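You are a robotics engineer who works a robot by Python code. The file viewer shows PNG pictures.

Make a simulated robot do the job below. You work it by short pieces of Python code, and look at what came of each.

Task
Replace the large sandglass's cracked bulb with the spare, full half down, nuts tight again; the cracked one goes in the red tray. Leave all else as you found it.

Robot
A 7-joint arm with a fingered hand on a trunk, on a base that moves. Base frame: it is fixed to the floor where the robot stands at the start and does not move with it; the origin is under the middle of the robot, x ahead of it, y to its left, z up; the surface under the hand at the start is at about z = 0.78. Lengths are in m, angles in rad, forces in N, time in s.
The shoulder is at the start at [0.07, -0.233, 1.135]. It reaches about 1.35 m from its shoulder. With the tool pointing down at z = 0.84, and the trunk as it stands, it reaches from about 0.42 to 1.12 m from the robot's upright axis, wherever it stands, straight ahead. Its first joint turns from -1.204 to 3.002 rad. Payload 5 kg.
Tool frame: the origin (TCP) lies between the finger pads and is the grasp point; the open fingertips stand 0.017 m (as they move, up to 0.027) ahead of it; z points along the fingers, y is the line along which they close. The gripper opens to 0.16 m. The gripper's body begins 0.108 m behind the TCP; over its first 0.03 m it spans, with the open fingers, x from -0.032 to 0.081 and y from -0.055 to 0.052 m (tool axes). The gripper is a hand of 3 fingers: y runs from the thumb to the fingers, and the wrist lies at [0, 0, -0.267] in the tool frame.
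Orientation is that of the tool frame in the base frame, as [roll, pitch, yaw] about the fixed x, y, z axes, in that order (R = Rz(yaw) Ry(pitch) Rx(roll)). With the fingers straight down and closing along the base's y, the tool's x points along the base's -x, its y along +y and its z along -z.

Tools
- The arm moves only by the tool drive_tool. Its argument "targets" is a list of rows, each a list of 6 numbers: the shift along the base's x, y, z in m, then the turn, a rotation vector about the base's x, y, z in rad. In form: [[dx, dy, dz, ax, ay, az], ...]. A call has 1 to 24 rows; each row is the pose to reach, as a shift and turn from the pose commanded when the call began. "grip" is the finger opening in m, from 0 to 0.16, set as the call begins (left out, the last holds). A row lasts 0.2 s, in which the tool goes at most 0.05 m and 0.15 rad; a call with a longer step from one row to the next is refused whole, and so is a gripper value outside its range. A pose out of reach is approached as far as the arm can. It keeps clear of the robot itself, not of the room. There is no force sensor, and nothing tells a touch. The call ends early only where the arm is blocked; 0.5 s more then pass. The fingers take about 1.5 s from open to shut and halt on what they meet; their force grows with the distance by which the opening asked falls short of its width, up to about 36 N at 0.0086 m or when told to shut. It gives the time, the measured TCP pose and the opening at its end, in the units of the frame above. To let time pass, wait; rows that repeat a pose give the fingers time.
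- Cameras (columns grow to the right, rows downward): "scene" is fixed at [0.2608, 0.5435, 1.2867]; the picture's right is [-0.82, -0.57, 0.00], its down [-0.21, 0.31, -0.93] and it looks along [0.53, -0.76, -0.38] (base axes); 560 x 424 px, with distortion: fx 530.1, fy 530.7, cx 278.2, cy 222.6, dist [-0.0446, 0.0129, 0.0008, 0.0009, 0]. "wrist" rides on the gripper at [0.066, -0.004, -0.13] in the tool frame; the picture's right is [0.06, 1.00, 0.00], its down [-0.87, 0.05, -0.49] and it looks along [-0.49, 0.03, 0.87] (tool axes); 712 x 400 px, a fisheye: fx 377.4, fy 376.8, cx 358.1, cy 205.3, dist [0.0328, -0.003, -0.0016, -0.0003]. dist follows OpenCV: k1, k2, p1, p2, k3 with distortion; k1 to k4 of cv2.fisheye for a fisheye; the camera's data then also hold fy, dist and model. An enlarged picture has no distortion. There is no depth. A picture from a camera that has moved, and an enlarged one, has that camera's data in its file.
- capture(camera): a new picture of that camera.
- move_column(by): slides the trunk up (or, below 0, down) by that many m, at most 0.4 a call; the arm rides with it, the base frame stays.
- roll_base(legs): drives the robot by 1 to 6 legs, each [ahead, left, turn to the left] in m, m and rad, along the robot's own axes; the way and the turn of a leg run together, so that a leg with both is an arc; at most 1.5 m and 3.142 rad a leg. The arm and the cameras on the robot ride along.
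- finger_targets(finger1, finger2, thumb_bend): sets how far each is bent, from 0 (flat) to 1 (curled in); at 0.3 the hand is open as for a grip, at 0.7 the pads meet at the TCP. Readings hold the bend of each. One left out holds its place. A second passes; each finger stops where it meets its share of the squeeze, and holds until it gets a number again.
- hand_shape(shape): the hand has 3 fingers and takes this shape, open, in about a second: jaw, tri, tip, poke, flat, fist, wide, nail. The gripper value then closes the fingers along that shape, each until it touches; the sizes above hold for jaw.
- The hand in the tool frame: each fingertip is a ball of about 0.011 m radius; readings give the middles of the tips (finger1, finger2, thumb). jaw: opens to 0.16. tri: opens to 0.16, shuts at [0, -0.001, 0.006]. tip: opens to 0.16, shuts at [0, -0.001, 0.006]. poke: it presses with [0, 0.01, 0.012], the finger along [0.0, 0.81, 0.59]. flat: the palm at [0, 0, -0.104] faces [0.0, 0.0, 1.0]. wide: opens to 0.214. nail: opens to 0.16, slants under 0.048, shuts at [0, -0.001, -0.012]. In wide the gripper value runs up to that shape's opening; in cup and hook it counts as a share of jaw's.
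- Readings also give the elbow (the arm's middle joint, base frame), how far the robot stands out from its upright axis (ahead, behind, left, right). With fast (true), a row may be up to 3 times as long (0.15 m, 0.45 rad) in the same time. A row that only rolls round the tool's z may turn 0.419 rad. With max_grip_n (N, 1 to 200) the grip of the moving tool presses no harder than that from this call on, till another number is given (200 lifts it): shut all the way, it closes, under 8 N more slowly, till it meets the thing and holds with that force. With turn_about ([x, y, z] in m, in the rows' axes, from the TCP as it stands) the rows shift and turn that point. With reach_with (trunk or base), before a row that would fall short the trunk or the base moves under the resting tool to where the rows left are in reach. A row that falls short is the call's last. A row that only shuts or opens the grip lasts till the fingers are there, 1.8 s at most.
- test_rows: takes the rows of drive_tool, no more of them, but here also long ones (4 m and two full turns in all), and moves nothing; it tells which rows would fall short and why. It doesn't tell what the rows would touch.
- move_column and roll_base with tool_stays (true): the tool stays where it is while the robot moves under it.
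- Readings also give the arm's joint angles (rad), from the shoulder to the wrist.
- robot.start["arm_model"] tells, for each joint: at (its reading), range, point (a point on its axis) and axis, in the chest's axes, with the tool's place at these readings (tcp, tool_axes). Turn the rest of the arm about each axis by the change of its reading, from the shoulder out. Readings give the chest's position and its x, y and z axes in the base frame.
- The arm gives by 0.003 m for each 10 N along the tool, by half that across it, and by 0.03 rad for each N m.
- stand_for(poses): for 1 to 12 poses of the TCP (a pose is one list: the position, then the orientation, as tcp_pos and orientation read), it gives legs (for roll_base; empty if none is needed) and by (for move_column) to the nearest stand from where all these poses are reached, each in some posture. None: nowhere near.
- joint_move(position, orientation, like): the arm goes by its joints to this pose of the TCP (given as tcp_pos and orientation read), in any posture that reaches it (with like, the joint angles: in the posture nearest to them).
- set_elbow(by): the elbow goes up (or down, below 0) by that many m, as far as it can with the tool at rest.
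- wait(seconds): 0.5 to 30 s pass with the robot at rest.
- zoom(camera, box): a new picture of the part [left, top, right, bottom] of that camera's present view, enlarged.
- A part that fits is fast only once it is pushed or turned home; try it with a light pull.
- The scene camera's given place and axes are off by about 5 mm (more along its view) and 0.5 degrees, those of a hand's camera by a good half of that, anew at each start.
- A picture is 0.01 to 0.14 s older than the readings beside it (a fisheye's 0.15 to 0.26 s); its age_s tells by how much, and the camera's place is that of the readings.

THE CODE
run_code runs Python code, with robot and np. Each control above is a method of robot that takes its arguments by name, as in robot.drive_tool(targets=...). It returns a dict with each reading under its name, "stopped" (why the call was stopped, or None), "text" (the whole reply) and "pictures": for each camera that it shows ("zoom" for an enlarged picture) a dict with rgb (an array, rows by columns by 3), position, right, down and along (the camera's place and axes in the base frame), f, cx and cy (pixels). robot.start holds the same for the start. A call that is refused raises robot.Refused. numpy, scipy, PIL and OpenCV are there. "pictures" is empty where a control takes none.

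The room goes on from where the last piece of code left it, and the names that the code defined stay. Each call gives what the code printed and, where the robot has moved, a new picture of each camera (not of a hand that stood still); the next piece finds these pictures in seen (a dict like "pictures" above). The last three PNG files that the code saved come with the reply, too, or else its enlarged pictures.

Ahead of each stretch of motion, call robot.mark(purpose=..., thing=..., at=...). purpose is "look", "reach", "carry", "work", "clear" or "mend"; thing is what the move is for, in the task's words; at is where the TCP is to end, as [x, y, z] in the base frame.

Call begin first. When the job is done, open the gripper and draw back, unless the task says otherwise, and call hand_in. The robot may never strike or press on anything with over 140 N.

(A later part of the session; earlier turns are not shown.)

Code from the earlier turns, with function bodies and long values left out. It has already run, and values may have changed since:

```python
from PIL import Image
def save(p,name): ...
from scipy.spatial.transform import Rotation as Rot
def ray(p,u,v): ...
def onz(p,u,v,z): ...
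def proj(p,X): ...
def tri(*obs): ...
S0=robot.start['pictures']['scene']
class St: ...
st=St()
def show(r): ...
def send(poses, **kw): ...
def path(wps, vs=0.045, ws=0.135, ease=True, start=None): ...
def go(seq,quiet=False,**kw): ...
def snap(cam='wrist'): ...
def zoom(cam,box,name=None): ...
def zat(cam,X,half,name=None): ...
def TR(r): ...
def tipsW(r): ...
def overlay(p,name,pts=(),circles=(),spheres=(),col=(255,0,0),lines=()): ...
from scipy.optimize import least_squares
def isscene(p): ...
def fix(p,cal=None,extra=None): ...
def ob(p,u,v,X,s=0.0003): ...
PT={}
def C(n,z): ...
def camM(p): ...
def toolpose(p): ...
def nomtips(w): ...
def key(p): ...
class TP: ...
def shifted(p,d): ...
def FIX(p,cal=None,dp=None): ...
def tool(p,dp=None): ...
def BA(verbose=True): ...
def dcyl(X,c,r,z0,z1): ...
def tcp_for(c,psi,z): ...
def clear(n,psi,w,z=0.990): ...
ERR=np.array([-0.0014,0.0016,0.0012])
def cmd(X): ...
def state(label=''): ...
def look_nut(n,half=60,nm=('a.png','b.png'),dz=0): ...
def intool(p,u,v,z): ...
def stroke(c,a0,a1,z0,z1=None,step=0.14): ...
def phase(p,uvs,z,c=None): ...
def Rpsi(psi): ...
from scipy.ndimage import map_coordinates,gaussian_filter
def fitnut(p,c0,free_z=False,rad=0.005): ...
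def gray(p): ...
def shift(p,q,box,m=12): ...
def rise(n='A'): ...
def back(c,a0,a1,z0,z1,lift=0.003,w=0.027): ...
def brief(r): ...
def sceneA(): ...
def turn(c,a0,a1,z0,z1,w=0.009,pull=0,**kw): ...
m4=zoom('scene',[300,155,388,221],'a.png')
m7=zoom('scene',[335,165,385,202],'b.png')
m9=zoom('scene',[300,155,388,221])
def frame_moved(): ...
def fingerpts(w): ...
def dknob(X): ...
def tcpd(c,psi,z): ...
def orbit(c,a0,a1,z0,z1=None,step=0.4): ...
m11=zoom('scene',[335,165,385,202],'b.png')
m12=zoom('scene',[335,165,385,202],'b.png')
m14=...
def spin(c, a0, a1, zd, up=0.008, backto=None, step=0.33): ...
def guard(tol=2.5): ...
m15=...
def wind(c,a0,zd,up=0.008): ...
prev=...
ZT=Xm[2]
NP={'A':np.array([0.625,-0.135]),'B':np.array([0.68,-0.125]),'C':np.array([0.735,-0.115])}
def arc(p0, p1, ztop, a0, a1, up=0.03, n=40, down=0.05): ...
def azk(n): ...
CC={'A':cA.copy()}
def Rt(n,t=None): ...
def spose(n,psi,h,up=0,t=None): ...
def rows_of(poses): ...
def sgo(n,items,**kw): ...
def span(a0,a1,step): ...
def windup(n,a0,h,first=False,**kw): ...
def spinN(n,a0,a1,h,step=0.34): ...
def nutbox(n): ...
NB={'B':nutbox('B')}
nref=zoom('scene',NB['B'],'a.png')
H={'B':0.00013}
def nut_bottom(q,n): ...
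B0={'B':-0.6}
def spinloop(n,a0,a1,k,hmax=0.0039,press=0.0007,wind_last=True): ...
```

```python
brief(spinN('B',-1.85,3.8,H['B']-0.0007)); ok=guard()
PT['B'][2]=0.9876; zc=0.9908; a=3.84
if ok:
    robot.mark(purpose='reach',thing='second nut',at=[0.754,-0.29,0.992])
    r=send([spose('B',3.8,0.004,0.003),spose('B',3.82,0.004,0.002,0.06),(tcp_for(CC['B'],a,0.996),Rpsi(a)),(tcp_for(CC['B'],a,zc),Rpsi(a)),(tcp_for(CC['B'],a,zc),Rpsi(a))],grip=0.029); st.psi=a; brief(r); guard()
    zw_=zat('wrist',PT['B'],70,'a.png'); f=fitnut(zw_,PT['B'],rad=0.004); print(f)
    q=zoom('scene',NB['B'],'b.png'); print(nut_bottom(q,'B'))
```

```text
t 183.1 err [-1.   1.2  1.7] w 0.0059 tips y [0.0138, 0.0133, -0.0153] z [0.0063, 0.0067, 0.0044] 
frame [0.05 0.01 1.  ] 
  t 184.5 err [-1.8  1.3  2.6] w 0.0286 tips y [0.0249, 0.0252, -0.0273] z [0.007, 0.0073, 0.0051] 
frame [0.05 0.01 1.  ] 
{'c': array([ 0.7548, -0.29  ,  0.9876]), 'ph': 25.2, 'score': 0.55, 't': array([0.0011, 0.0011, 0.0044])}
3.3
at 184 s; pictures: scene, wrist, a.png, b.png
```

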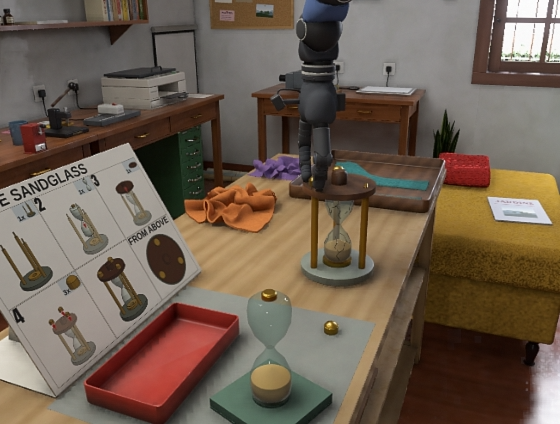

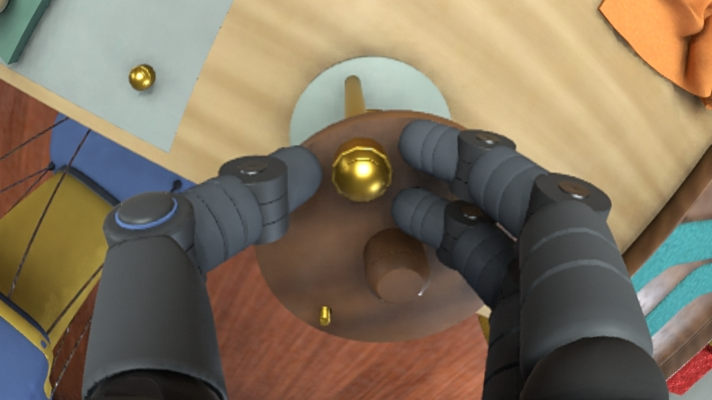

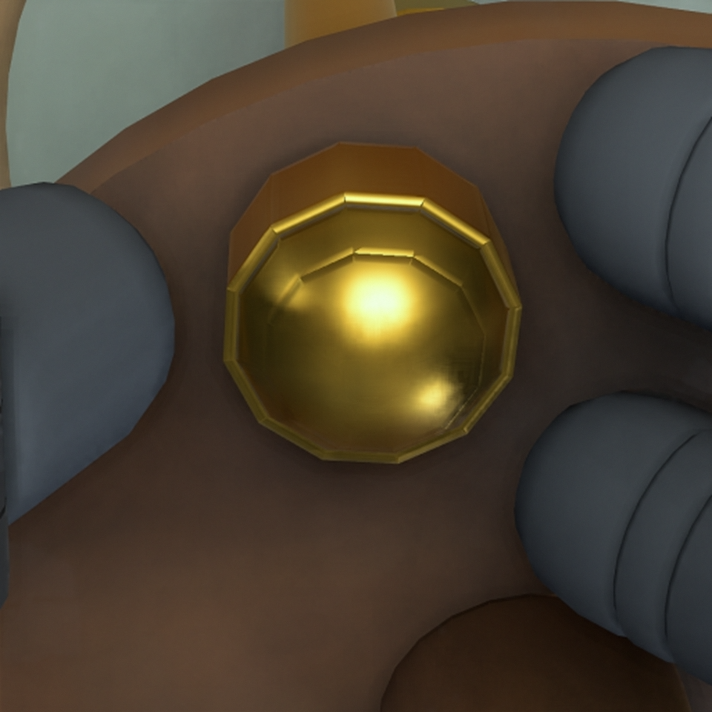

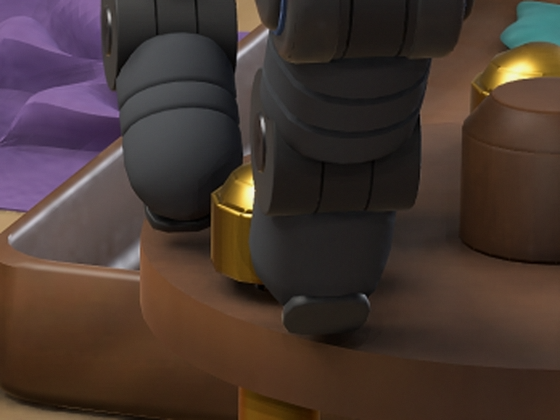

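```python
def pinch_lift(n,f,zc,name):
    cn=st.p+st.R.apply(f['t']); c=CC[n].copy(); c[:2]=0.7*cn[:2]+0.3*c[:2]; a=st.psi
    s=(tcp_for(c,a,zc),a)
    brief(go([s,s],quiet=True,grip=0.011))
    robot.mark(purpose='carry',thing=name,at=[float(c[0]),float(c[1]),0.997])
    brief(go([(s[0]+[0,0,d],a) for d in (0.002,0.0045,0.0045)],quiet=True)); guard()
    zw_=zat('wrist',PT[n],70,'a.png'); print(fitnut(zw_,PT[n]+[0,0,0.0045],rad=0.004)); q=zoom('scene',NB[n],'b.png'); print(nut_bottom(q,n))
pinch_lift('B',f,zc,'second nut')
```

```text
t 185.4 err [0.1 0.9 2. ] w 0.0162 tips y [0.0143, 0.016, -0.0191] z [0.0045, 0.005, 0.0044] 
  t 186.5 err [-0.4  2.2  2.1] w 0.0144 tips y [0.0143, 0.0146, -0.0177] z [0.0045, 0.0062, 0.0049] 
frame [ 0.05 -0.    1.  ] 
{'c': array([ 0.756 , -0.2893,  0.9921]), 'ph': 0.4, 'score': 0.24, 't': array([-0.0006,  0.0025,  0.0051])}
2.25
at 186 s; pictures: scene, wrist, a.png, b.png
```

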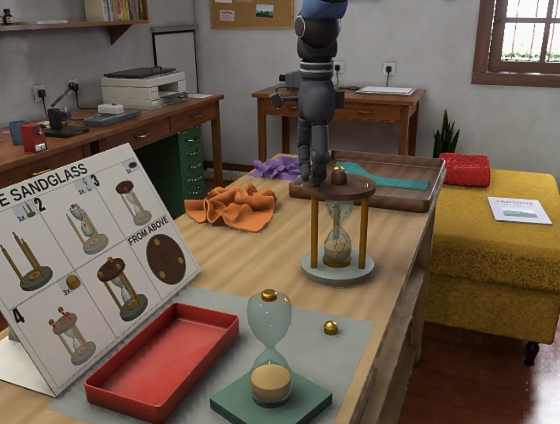

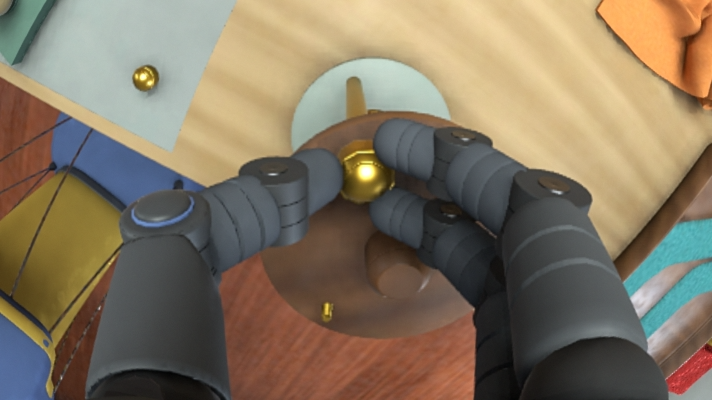

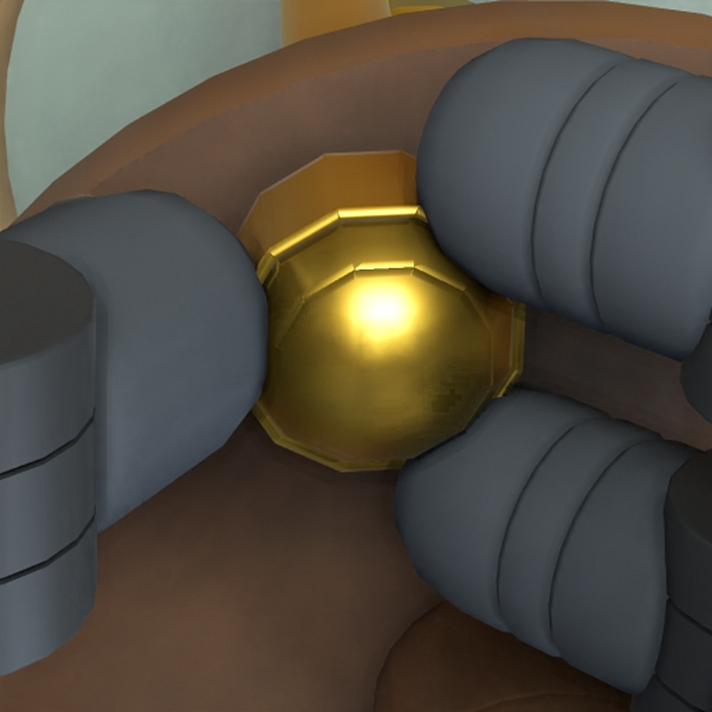

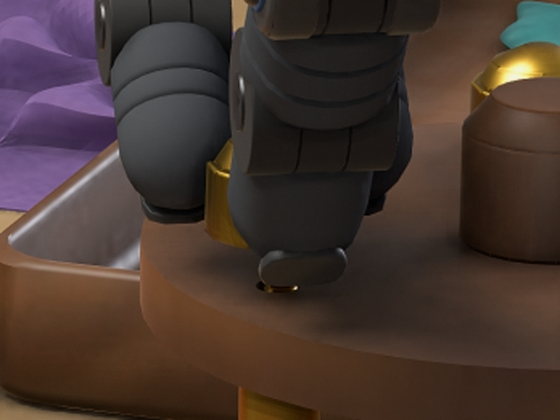

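```python
def place_nut(n,psi,name):
    robot.mark(purpose='carry',thing=name,at=[*map(float,NP[n]),0.799])
    tg=tcp_for(NP[n],psi,0.806)-np.array([0,0.002,0]); p1=st.p+[0,0,0.012]
    seq=path([(p1,st.psi)],vs=0.012)+path(arc(p1,tg,1.028,st.psi,psi),start=(p1,st.psi),vs=0.042)
    seq+=[(tg-[0,0,0.008],psi)]
    r=go(seq,quiet=True); brief(r)
    e=np.clip(r['tcp_pos'][2]-st.p[2],0.001,0.006); dz=0.7988-e-st.p[2]
    brief(go([(st.p+[0,0,dz],psi)],quiet=True))
    robot.mark(purpose='clear',thing=name,at=[*map(float,NP[n]),0.83])
place_nut('B',np.pi,'second nut')
psiC=azk('C')-np.pi/2+np.radians(100); print(psiC)
brief(go([(st.p+[0,0,0.0005],st.psi),(st.p+[0,0,0.001],st.psi)],quiet=True,grip=0.03))
robot.mark(purpose='reach',thing='third nut',at=[0.757,-0.386,0.99])
tg=tcp_for(PT['C'],psiC,1.012)-ERR
wp=[(st.p+[0,0,0.03],st.psi),(np.array([0.69,-0.135,0.95]),st.psi),(np.array([0.705,-0.19,1.035]),2.8),(np.array([0.75,-0.36,1.04]),psiC),(tg,psiC)]
seq=path(wp); seq.append(seq[-1])
r=go(seq); guard()
zw_=zat('wrist',PT['C'],70,'a.png'); f=fitnut(zw_,PT['C'],rad=0.006); print(f)
q=zat('scene',np.r_[NP['B'],ZT+0.01],40,'b.png')
```

```text
t 189.9 err [-3.9  1.5  2.9] w 0.0152 tips y [0.0143, 0.0146, -0.0177] z [0.0045, 0.0062, 0.0049] 
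  t 190.4 err [-2.3  3.5  0.4] w 0.0152 tips y [0.0143, 0.0146, -0.0177] z [0.0045, 0.0062, 0.0049] 
2.303231913844553
  t 192.1 err [-3.8  1.1  3. ] w 0.0333 tips y [0.0254, 0.0254, -0.0293] z [0.0059, 0.0051, 0.0045] 
t 195.1 tcp [0.7623, -0.3855, 1.0123] err mm [1.7 0.7 1.5] rot err [ 0.005 -0.001  0.003] psi 2.303 w 0.0307 stop None
   j [2.403, 0.717, -2.375, 1.733, -1.325, 0.553, -1.478] tips [[0.0151, 0.0254, 0.0059], [-0.0151, 0.0254, 0.0051], [-0.0001, -0.0274, 0.0049]]
frame [ 0.05 -0.01  1.  ] 
{'c': array([ 0.7586, -0.3868,  0.9836]), 'ph': 1.6, 'score': 0.43, 't': array([-0.0021,  0.0024,  0.0281])}
at 195 s; pictures: scene, wrist, a.png, b.png
```

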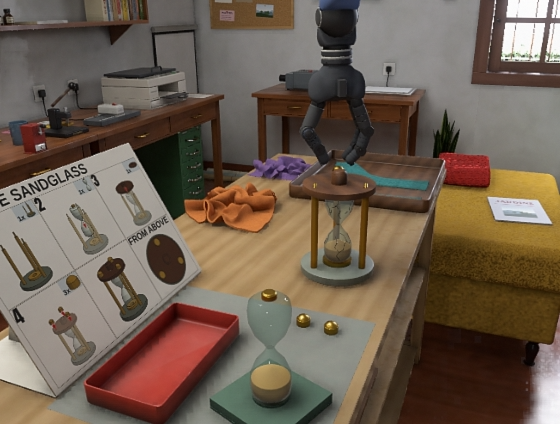

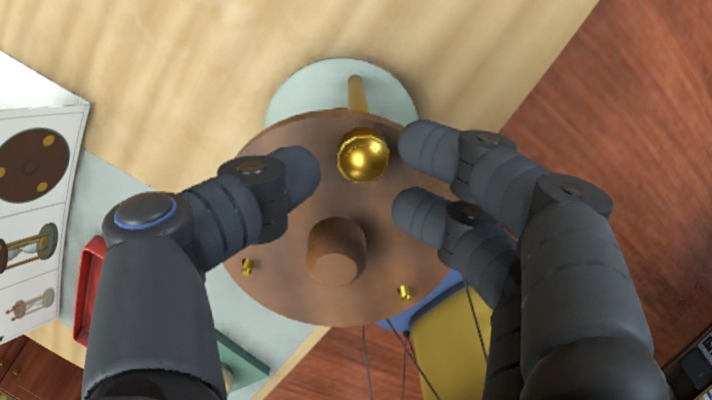

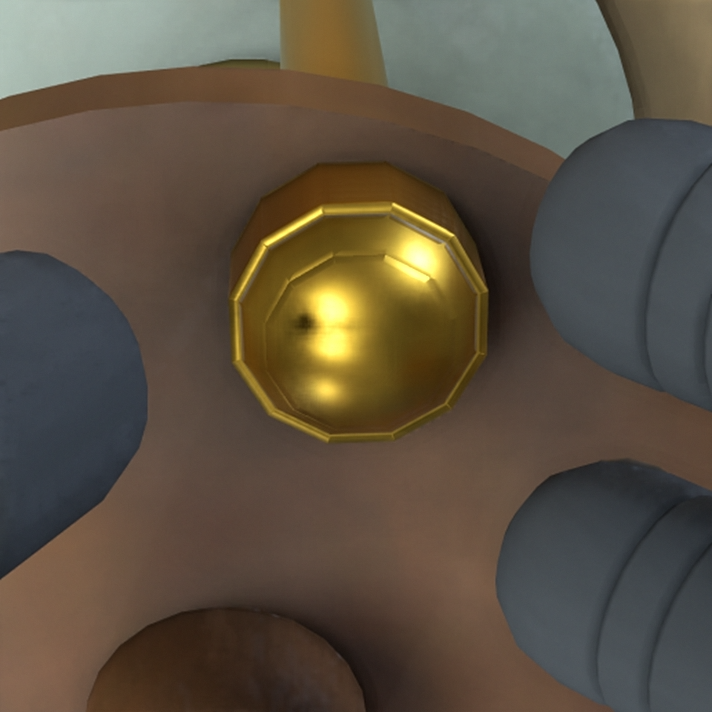

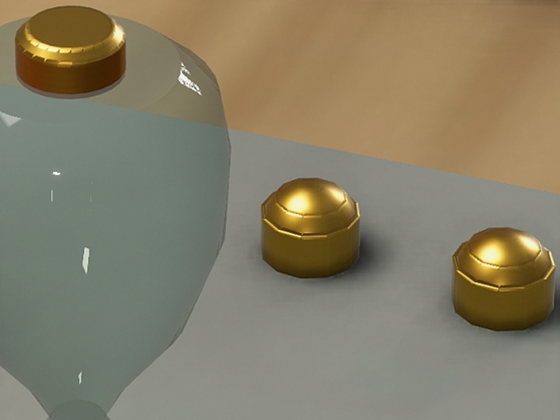

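```python
PT['C']=0.5*(PT['C']+f['c']); NB['C']=nutbox('C'); cref=zoom('scene',NB['C'],'c.png')
CC['C']=st.p+st.R.apply(f['t']); CC['C'][2]=0
zc=0.9872
seq=[(tcp_for(CC['C'],psiC,z),psiC) for z in (1.003,0.993,zc,zc)]
brief(go(seq,quiet=True,grip=0.027))
zw_=zat('wrist',PT['C'],70,'a.png'); f=fitnut(zw_,PT['C'],rad=0.004); print(f)
if guard() and abs(f['t'][0])<0.0025 and abs(f['t'][1]-0.002)<0.003:
    cn=st.p+st.R.apply(f['t']); CC['C'][:2]=0.6*cn[:2]+0.4*CC['C'][:2]
    robot.mark(purpose='work',thing='third nut (unscrew)',at=[0.758,-0.386,0.99])
    s=(tcp_for(CC['C'],psiC,zc),psiC)
    brief(go([s,s]+stroke(CC['C'],psiC,psiC+0.33,zc,step=0.11),quiet=True,grip=0.009))
    if guard():
        seq=stroke(CC['C'],st.psi,psiC+0.8,zc,step=0.12); seq.append(seq[-1])
        brief(go(seq,quiet=True)); guard()
    zw_=zat('wrist',PT['C'],70,'b.png'); f=fitnut(zw_,PT['C'],rad=0.004); print(f)
```

```text
t 196.4 err [-0.5  1.8  2.2] w 0.0257 tips y [0.0225, 0.0234, -0.022] z [0.0059, 0.006, 0.0043] 
{'c': array([ 0.7588, -0.3874,  0.9836]), 'ph': 1.4, 'score': 0.5, 't': array([0.0024, 0.0027, 0.0058])}
frame [ 0.05 -0.01  1.  ] 
  t 197.8 err [0.4 1.4 2.6] w 0.0163 tips y [0.0154, 0.0145, -0.017] z [0.0048, 0.0047, 0.0031] 
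frame [ 0.06 -0.01  1.  ] 
  t 199.0 err [0.8 1.8 2.8] w 0.0163 tips y [0.0154, 0.0145, -0.017] z [0.0048, 0.0047, 0.0031] 
frame [ 0.06 -0.01  1.  ] 
{'c': array([ 0.7578, -0.3865,  0.9836]), 'ph': 14.9, 'score': 0.29, 't': array([0.0008, 0.003 , 0.0048])}
at 199 s; pictures: scene, wrist, c.png, a.png, b.png
```

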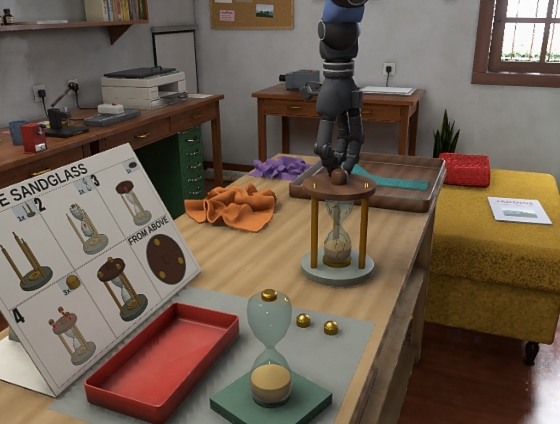

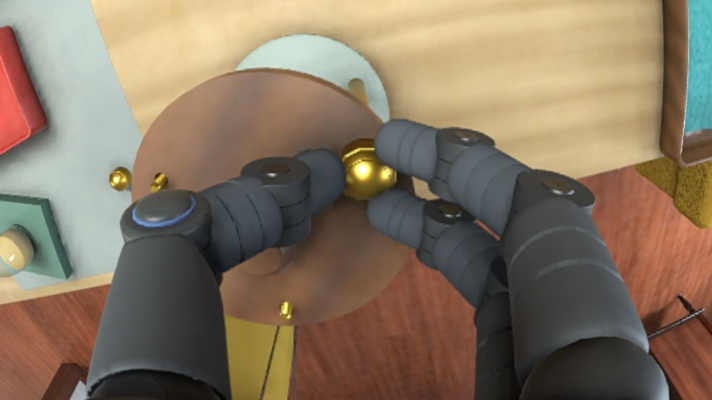

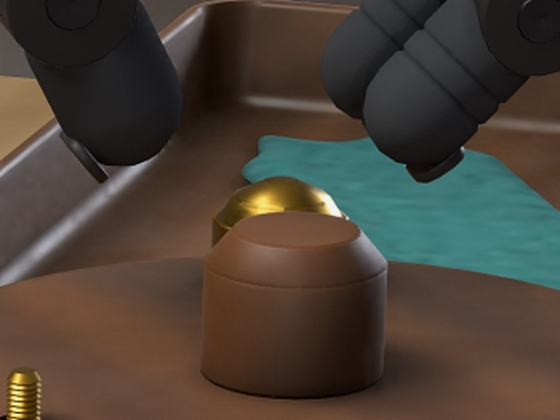

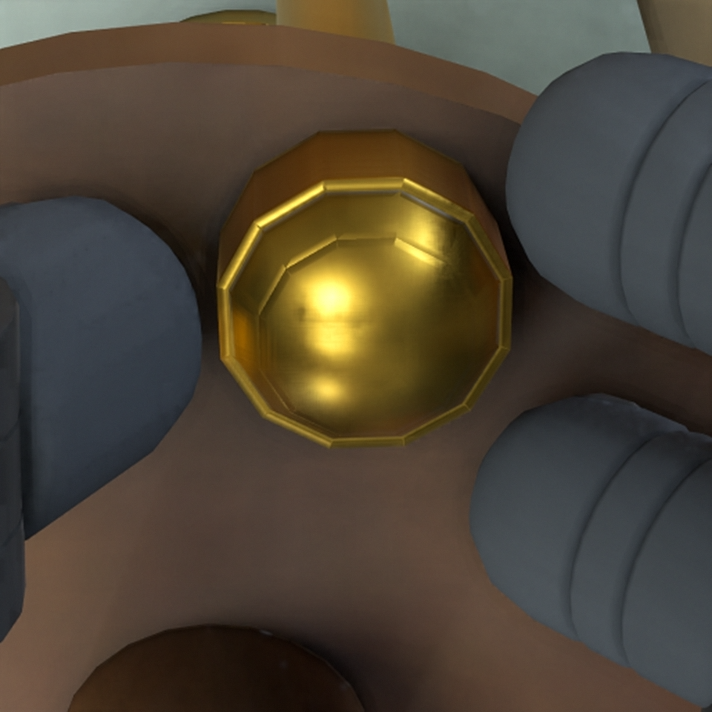

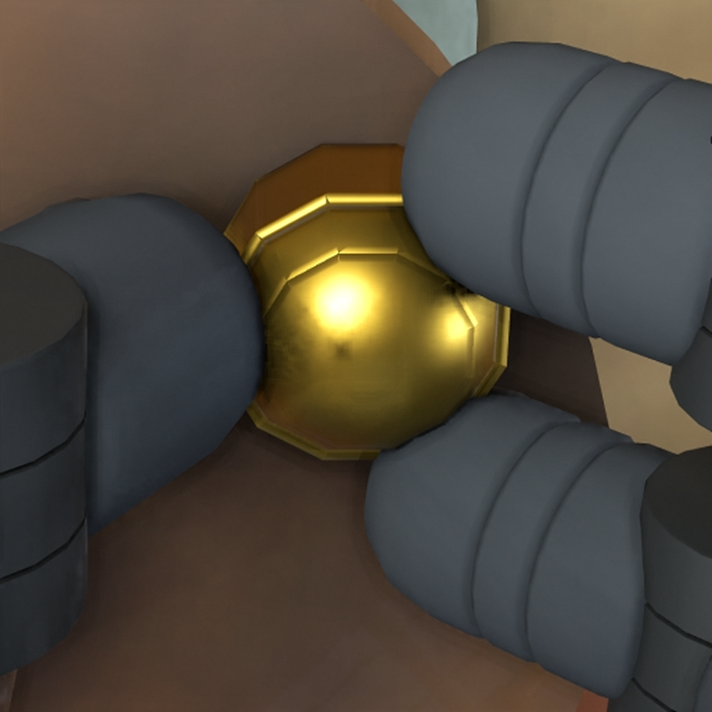

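```python
ps=[spose('C',a,0,0.01) for a in (3,2,1,0,-1,-2.0,-1,0,1,2,3,3.65)]
print(robot.test_rows(targets=rows_of(ps))['text'])
def dome_top(q,n):
    qf=FIX(q); im=q['rgb'].astype(float); Y=(im[...,0]+im[...,1]-2*im[...,2])/(im.sum(2)+30)
    u,v=proj(qf,C(n,0.9915))[0]; u=int(round(u)); prof=gaussian_filter(Y[:,u-12:u+13].mean(1),0.7)
    lo=int(v-45); seg=prof[lo:int(v+12)]; thr=0.5
    i=np.argmax(seg>thr); vv=lo+i-1+(thr-seg[i-1])/(seg[i]-seg[i-1])
    v2=proj(qf,C(n,0.9925))[0][1]
    return round((vv-v)/(v2-v),2)
print('ref',dome_top(cref,'C'))
robot.mark(purpose='work',thing='third nut (spin it loose)',at=[0.758,-0.386,0.999])
r=send([(st.p.copy(),st.R),spose('C',st.psi-0.05,0,0.012,0.04)],fast=True,grip=0.024); st.psi-=0.05
brief(windup('C',-2.0,0.0001,grip=0.006)); guard(); print(st.last['joint angles'])
q=zoom('scene',NB['C'],'a.png'); print(dome_top(q,'C'))
zw_=zat('wrist',PT['C'],70,'b.png'); f=fitnut(zw_,PT['C'],rad=0.005); print(f, st.p+st.R.apply(f['t']),CC['C'])
```

```text
would fall short: row 5, 6, 7, 8 (row 5: joint 3, 7 at its end (1 is at the shoulder); short by 0.001 m and 1.396 rad; another posture of the arm reaches the last pose; with reach_with the robot looks for a place from which the rows are in reach)
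fingertips at the last pose, as now bent (base frame): [[0.777, -0.392, 1.0], [0.751, -0.406, 1.0], [0.748, -0.371, 1.005]]
ref -1.75
  t 203.8 err [-0.9  1.5  1.6] w 0.0049 tips y [0.0137, 0.0123, -0.0155] z [0.0056, 0.0069, 0.005] 
frame [ 0.06 -0.01  1.  ] 
[2.306, 0.826, -2.211, 1.71, -1.408, 0.548, 2.772]
-1.74
{'c': array([ 0.7579, -0.3864,  0.9836]), 'ph': 15.3, 'score': 0.35, 't': array([0.0006, 0.0037, 0.0189])} [ 0.7587 -0.3884  0.983 ] [ 0.7574 -0.3882  0.    ]
at 204 s; pictures: scene, wrist, a.png, b.png
```

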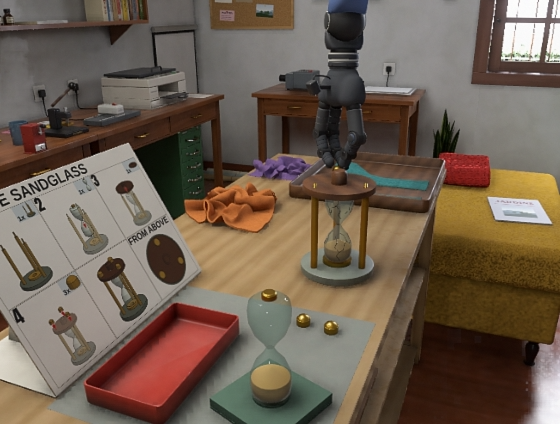

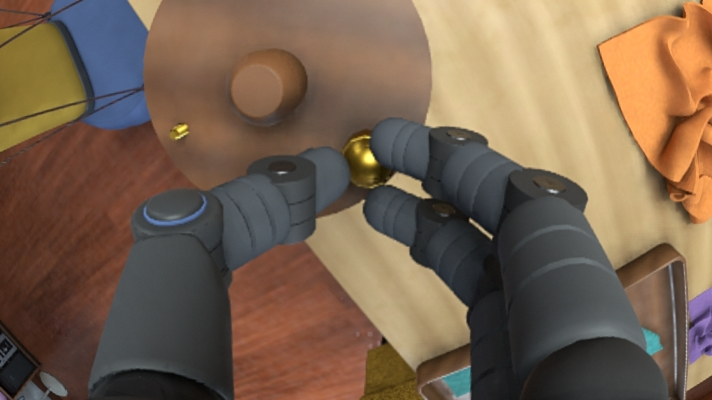

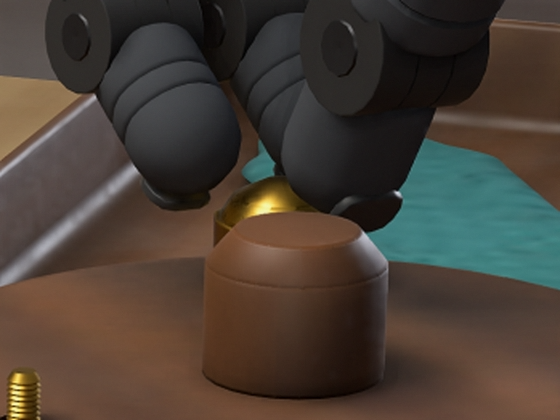

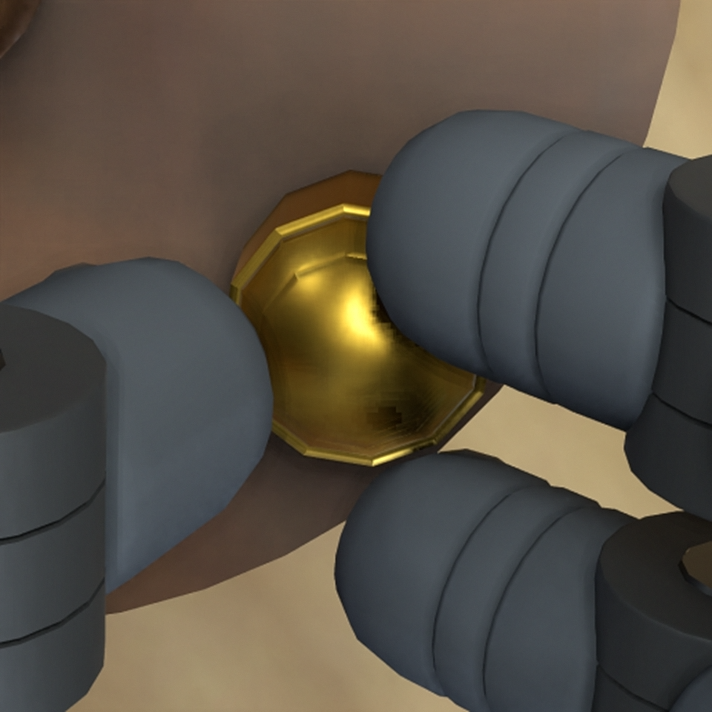

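```python
def dome_top(q,n,c0=-22,c1=-2):
    qf=FIX(q); im=q['rgb'].astype(float); Y=(im[...,0]+im[...,1]-2*im[...,2])/(im.sum(2)+30)
    u,v=proj(qf,C(n,0.9915))[0]; u=int(round(u)); prof=gaussian_filter(Y[:,u+c0:u+c1].mean(1),0.7)
    lo=int(v-45); seg=prof[lo:int(v+25)]; thr=0.45
    i=np.argmax(seg>thr); vv=lo+i-1+(thr-seg[i-1])/(seg[i]-seg[i-1])
    v2=proj(qf,C(n,0.9925))[0][1]
    return round((vv-v)/(v2-v),2)
B0['C']=dome_top(cref,'C'); print(B0['C'],dome_top(q,'C')); H['C']=0.00012
def height(q,n): return ((dome_top(q,n) if n=='C' else nut_bottom(q,n))-B0[n])/1000
def spinloop(n,a0,a1,k,hmax=0.0039,press=0.0007):
    for i in range(k):
        brief(spinN(n,a0,a1,H[n]-press))
        if not guard(): return
        windup(n,a0,H[n]+np.sign(a1-a0)*0.0008)
        if not guard(): return
        q=zoom('scene',NB[n],'a.png'); h=height(q,n); d=h-H[n]; print('h mm',round(h*1000,2),'step',round(d*1000,2))
        if abs(d)>0.0013: print('odd'); return
        H[n]=h
        if abs(d)<0.0004 or (a1>a0 and h>hmax): return
CC['C'][0]+=0.0005
spinloop('C',-2.0,3.62,4,hmax=0.0033)
```

```text
-1.76 -1.63
  t 208.1 err [-1.8  1.6  3.2] w 0.0062 tips y [0.014, 0.0123, -0.0155] z [0.007, 0.0069, 0.005] 
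frame [ 0.05 -0.01  1.  ] 
frame [ 0.06 -0.01  1.  ] 
h mm 0.74 step 0.62
  t 216.4 err [-1.   0.2  3.2] w 0.0076 tips y [0.0153, 0.0125, -0.0134] z [0.0067, 0.0057, 0.0039] 
frame [ 0.05 -0.01  1.  ] 
frame [ 0.05 -0.01  1.  ] 
h mm 1.51 step 0.77
  t 224.6 err [0.3 0.7 3.5] w 0.0058 tips y [0.0136, 0.0125, -0.0151] z [0.0062, 0.0057, 0.0051] 
frame [ 0.05 -0.01  1.  ] 
frame [ 0.05 -0.01  1.  ] 
h mm 2.08 step 0.57
  t 232.8 err [-0.3  1.2  2.7] w 0.0059 tips y [0.0133, 0.014, -0.0151] z [0.0058, 0.0056, 0.0051] 
frame [ 0.05 -0.01  1.  ] 
frame [ 0.05 -0.01  1.  ] 
h mm 2.55 step 0.47
at 237 s; pictures: scene, wrist, a.png
```

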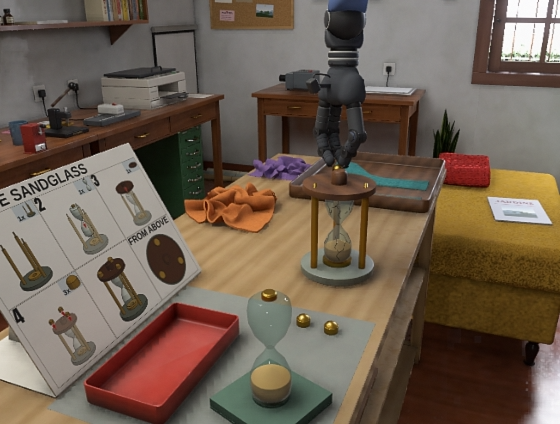

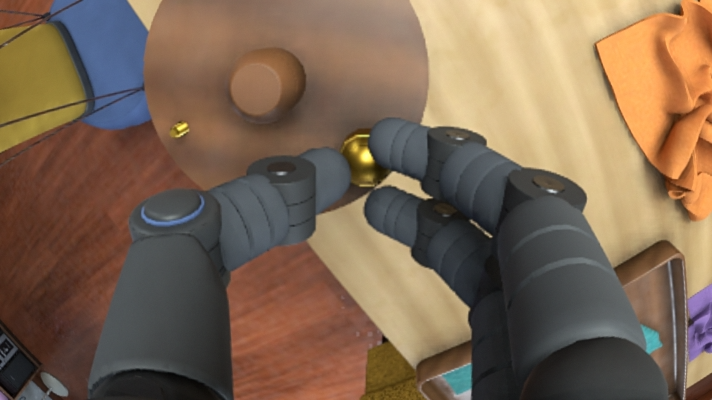

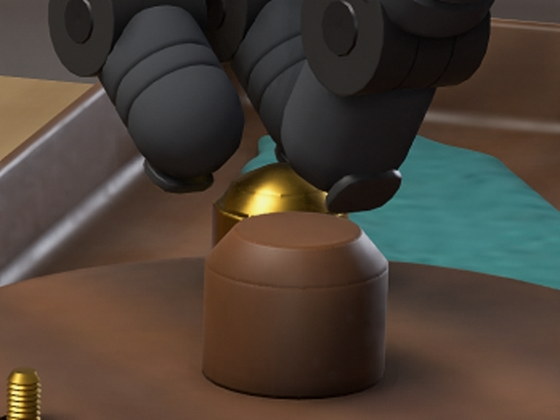

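```python
spinloop('C',-2.0,3.62,1,press=0.001)
q=zoom('scene',NB['C']); print(shift(cref,q,(212,195,250,240),30), [dome_top(q,'C',a,b)-dome_top(cref,'C',a,b) for a,b in ((-40,-25),(-22,-2),(-10,5))])
```

```text
t 240.8 err [-0.   1.3  1.6] w 0.0057 tips y [0.0142, 0.0135, -0.0163] z [0.006, 0.006, 0.0047] 
frame [ 0.05 -0.    1.  ] 
frame [ 0.05 -0.    1.  ] 
h mm 3.14 step 0.59
[-0.1   0.55  0.69] [np.float64(3.03), np.float64(3.1799999999999997), np.float64(3.3499999999999996)]
at 245 s; pictures: scene, wrist, a.png
```

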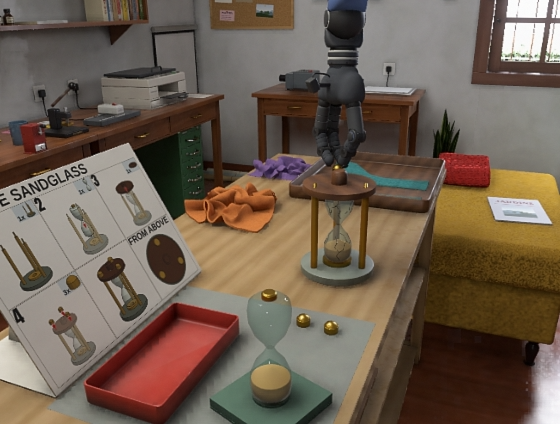

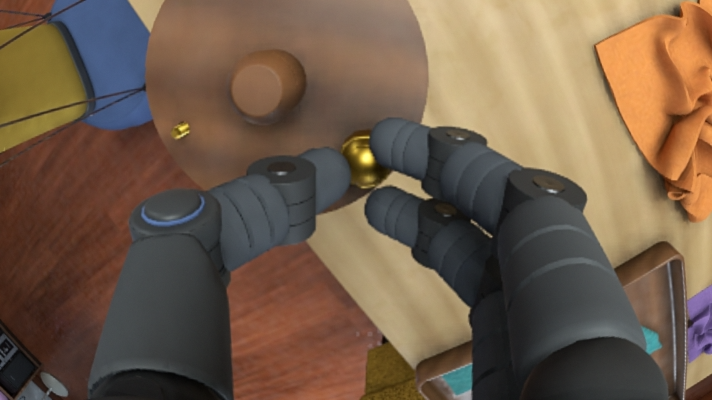

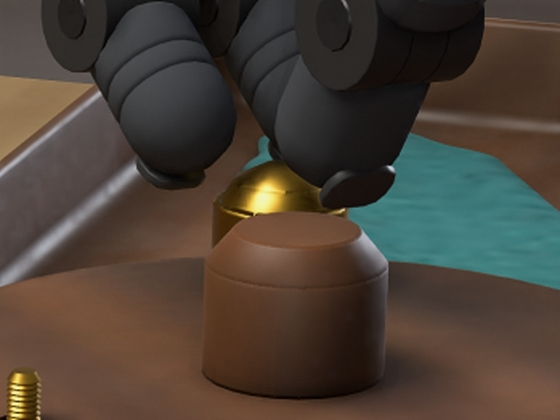

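```python
brief(spinN('C',-2.0,3.62,H['C']-0.001))
if guard():
    windup('C',-0.8,0.0038); brief(spinN('C',-0.8,2.5,0.0038-0.001))
if guard():
    PT['C'][2]=0.9875; zc=0.9908; a=2.55
    robot.mark(purpose='reach',thing='third nut',at=[0.758,-0.386,0.992])
    r=send([spose('C',2.5,0.004,0.003),spose('C',2.52,0.004,0.002,0.06),(tcp_for(CC['C'],a,0.996),Rpsi(a)),(tcp_for(CC['C'],a,zc),Rpsi(a)),(tcp_for(CC['C'],a,zc),Rpsi(a))],grip=0.029); st.psi=a; brief(r); guard()
    zw_=zat('wrist',PT['C'],70,'a.png'); f=fitnut(zw_,PT['C'],rad=0.004); print(f)
    q=zoom('scene',NB['C'],'b.png'); print(height(q,'C'))
```

```text
t 248.9 err [-0.9  0.1  2.8] w 0.0063 tips y [0.0141, 0.0145, -0.0155] z [0.0063, 0.0056, 0.0048] 
frame [ 0.05 -0.    1.  ] 
  t 254.9 err [-1.   0.6  2.4] w 0.0065 tips y [0.0136, 0.0136, -0.0155] z [0.0074, 0.0056, 0.0048] 
frame [0.05 0.   1.  ] 
  t 256.1 err [-1.   1.2  1.7] w 0.0303 tips y [0.0253, 0.0249, -0.0267] z [0.0054, 0.0071, 0.0038] 
frame [0.05 0.   1.  ] 
{'c': array([ 0.7594, -0.3877,  0.9875]), 'ph': 3.2, 'score': 0.52, 't': array([0.001 , 0.0019, 0.0042])}
0.00375
at 256 s; pictures: scene, wrist, a.png, b.png
```

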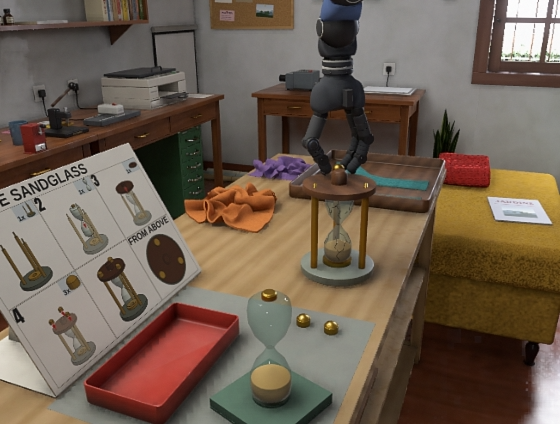

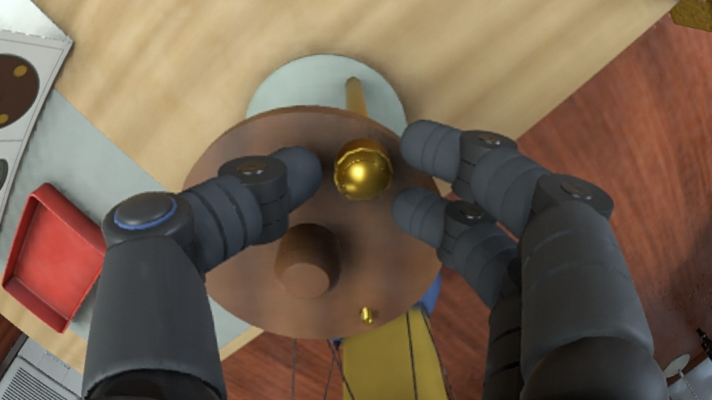

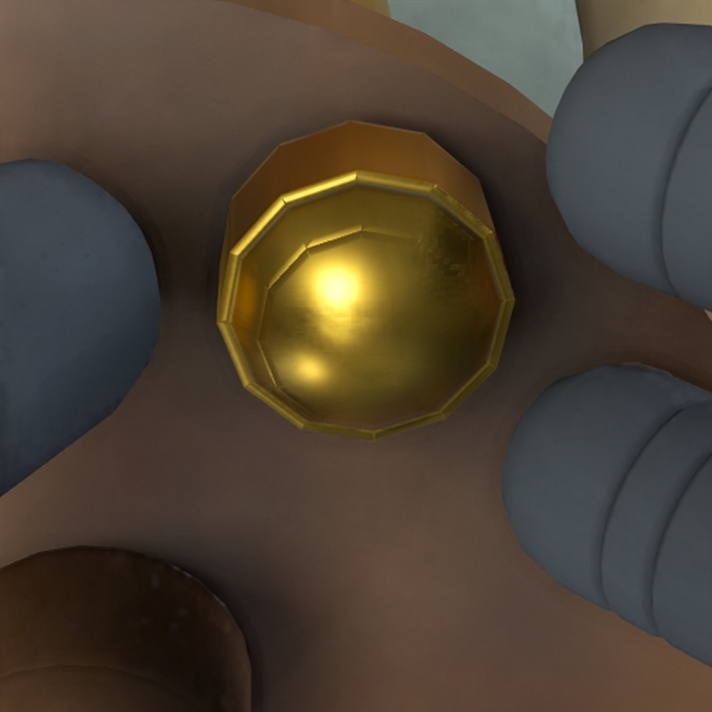

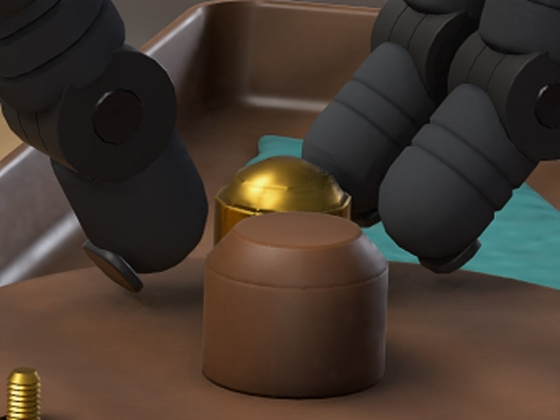

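```python
pinch_lift('C',f,zc,'third nut')
```

```text
t 257.6 err [-1.5  2.2  3.3] w 0.0167 tips y [0.016, 0.0156, -0.0171] z [0.0048, 0.0048, 0.0031] 
  t 258.7 err [-1.3  1.2  2.3] w 0.0134 tips y [0.016, 0.0136, -0.012] z [0.0048, 0.0042, 0.0022] 
frame [ 0.05 -0.    1.  ] 
{'c': array([ 0.7614, -0.3914,  0.992 ]), 'ph': 4.0, 'score': 0.09, 't': array([0.0062, 0.0037, 0.0052])}
2.1
at 259 s; pictures: scene, wrist, a.png, b.png
```

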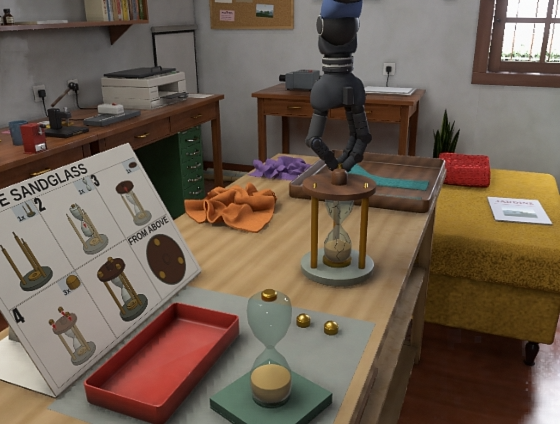

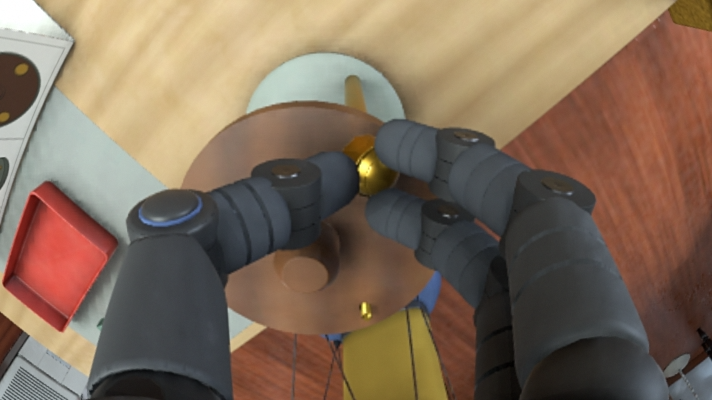

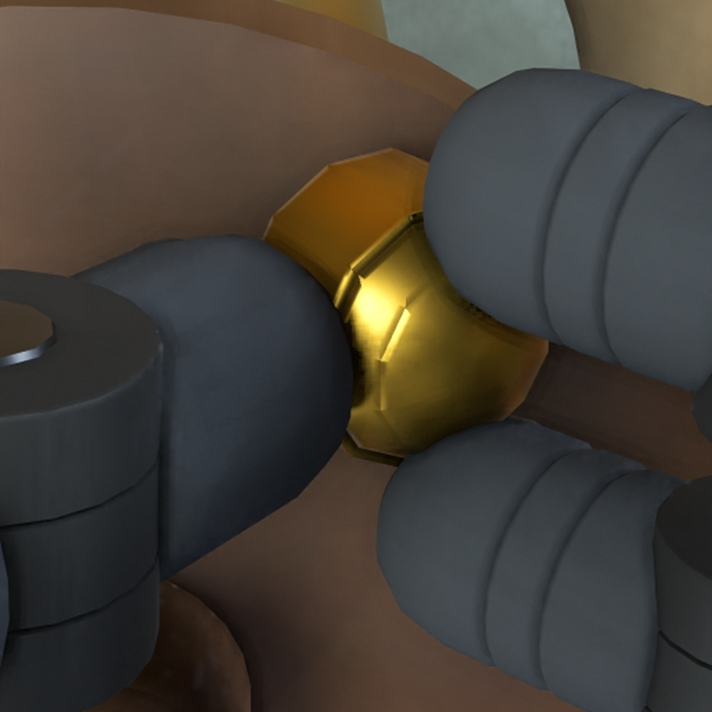

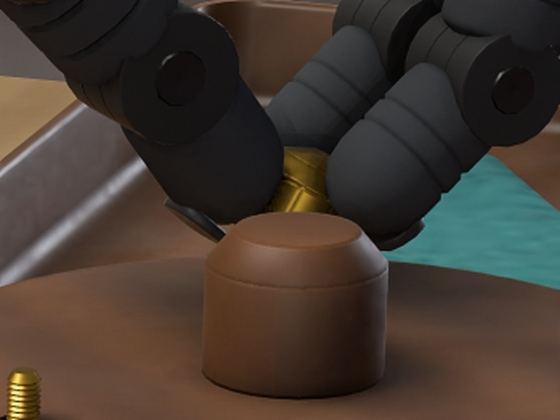

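```python
zt=zat('wrist',PT['C']+[0,0,0.003],45,'c.png'); q=zoom('scene',[322,158,352,180],'b.png')
P,R=tool(zw_); qf=FIX(zw_)
def nutverts(x):
    Rn=Rot.from_rotvec([x[3],x[4],0]); t=np.arange(12)*np.pi/6+x[5]
    ring=np.c_[0.0125*np.cos(t),0.0125*np.sin(t),0*t]
    return x[:3]+Rn.apply(ring),x[:3]+Rn.apply(ring+[0,0,0.0115]),Rn
rim=np.array([(412,215),(351,268),(350,455),(396,464),(548,350)],float); bas=np.array([(392,149),(327,165),(277,210)],float)
def res(x):
    a,b,_=nutverts(x); A=proj(qf,P+R.apply(a)); B=proj(qf,P+R.apply(b))
    return np.r_[[np.linalg.norm(A-p,axis=1).min() for p in rim],[np.linalg.norm(B-p,axis=1).min() for p in bas],(x[2]-0.007)*2000]
outs=[least_squares(res,[0,0.005,0.007,rx,ry,ph],x_scale=[.001]*3+[.1]*3) for rx in (0.3,0.6,0.9) for ry in (-0.2,0.2) for ph in (0,0.17,0.35)]
outs.sort(key=lambda s:s.cost)
for s in outs[:4]: print(s.x,s.cost,np.degrees(np.hypot(*s.x[3:5])))
x=outs[0].x; a,b,Rn=nutverts(x); print('axis down in tool',Rn.apply([0,0,1]),'lowest z world',(P+R.apply(b))[:,2].min(),'lowest tool',b[:,2].max())
overlay(qf,'a.png',lines=[np.vstack([P+R.apply(a),P+R.apply(a[:1])]),np.vstack([P+R.apply(b),P+R.apply(b[:1])])])
```

```text
[-0.0027  0.0081  0.0072  0.5842  0.0082 -0.2999] 143.2562387844656 33.475171852435174
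[-0.0027  0.0081  0.0073  0.5842  0.0081  0.7473] 143.25623976047524 33.474869595741346
[-0.0027  0.0081  0.0073  0.5842  0.0081  0.2237] 143.2562399821243 33.47529910496125
[-0.0027  0.0081  0.0073  0.5842  0.0081 -0.8235] 143.25624074822596 33.47510167926447
axis down in tool [ 0.0077 -0.5515  0.8341] lowest z world 0.9684289019297515 lowest tool 0.02358460906950587
at 259 s; pictures: c.png, b.png, a.png
```

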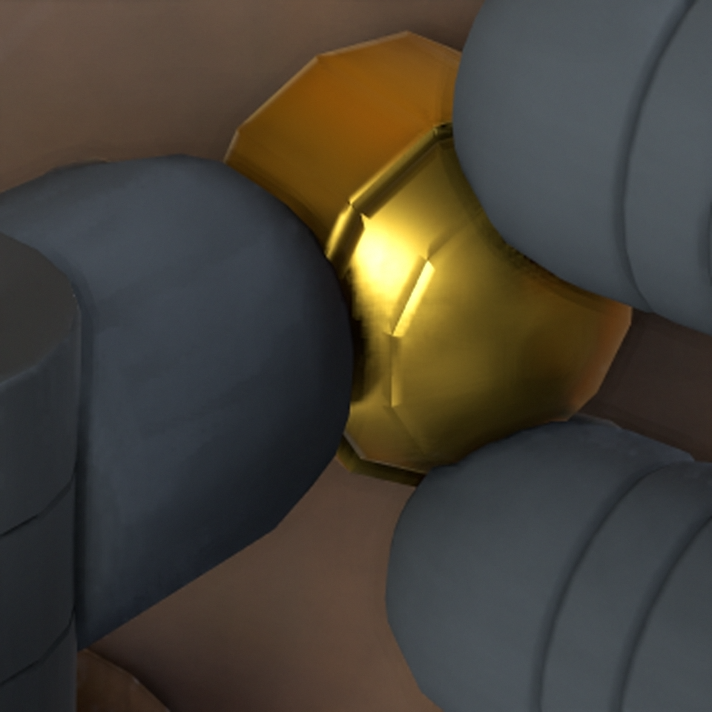

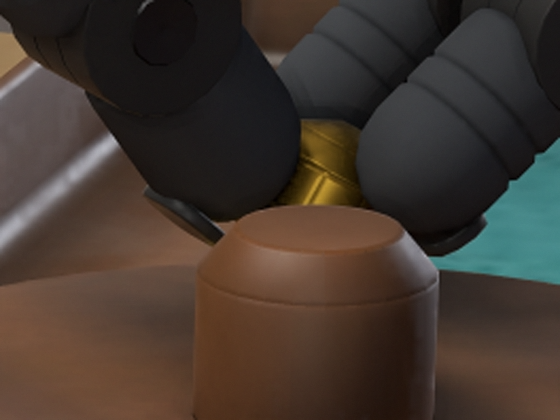

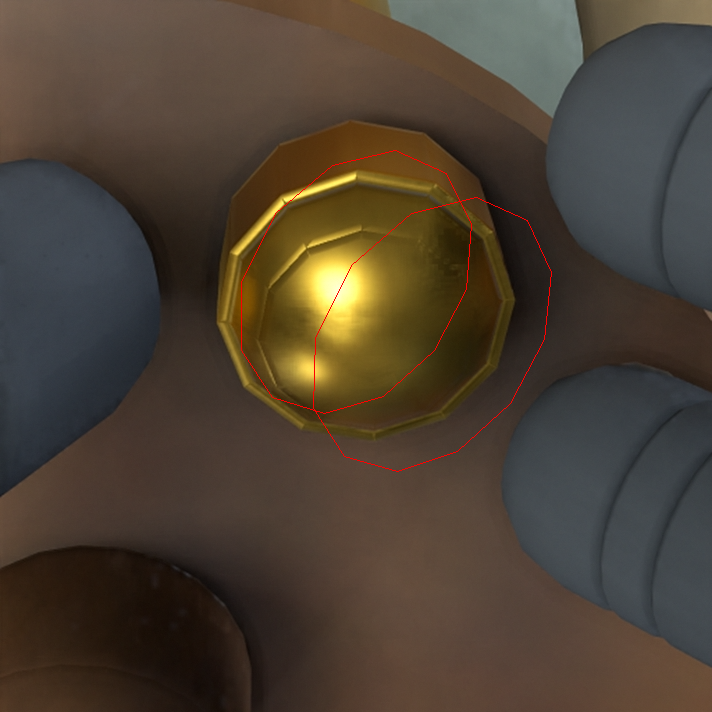

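```python
box=[325,125,415,215]
w0=zoom('wrist',box); s0=zoom('scene',[322,155,352,177])
robot.mark(purpose='carry',thing='third nut',at=[0.758,-0.386,1.001])
p=st.p.copy(); brief(go([(p+[0,0,d],st.psi) for d in (0.0015,0.003,0.003)],quiet=True)); guard()
w1=zoom('wrist',box); s1=zoom('scene',[322,155,352,177])
Image.fromarray(np.hstack([w0['rgb'],w1['rgb']])).save('a.png');Image.fromarray(np.hstack([s0['rgb'],s1['rgb']])).save('b.png')
```

```text
t 259.8 err [-1.3  2.1  2.2] w 0.0102 tips y [0.0157, 0.0137, -0.0138] z [0.0061, 0.0067, 0.0043] 
frame [ 0.05 -0.    1.  ]
at 260 s; pictures: scene, wrist, a.png, b.png
```

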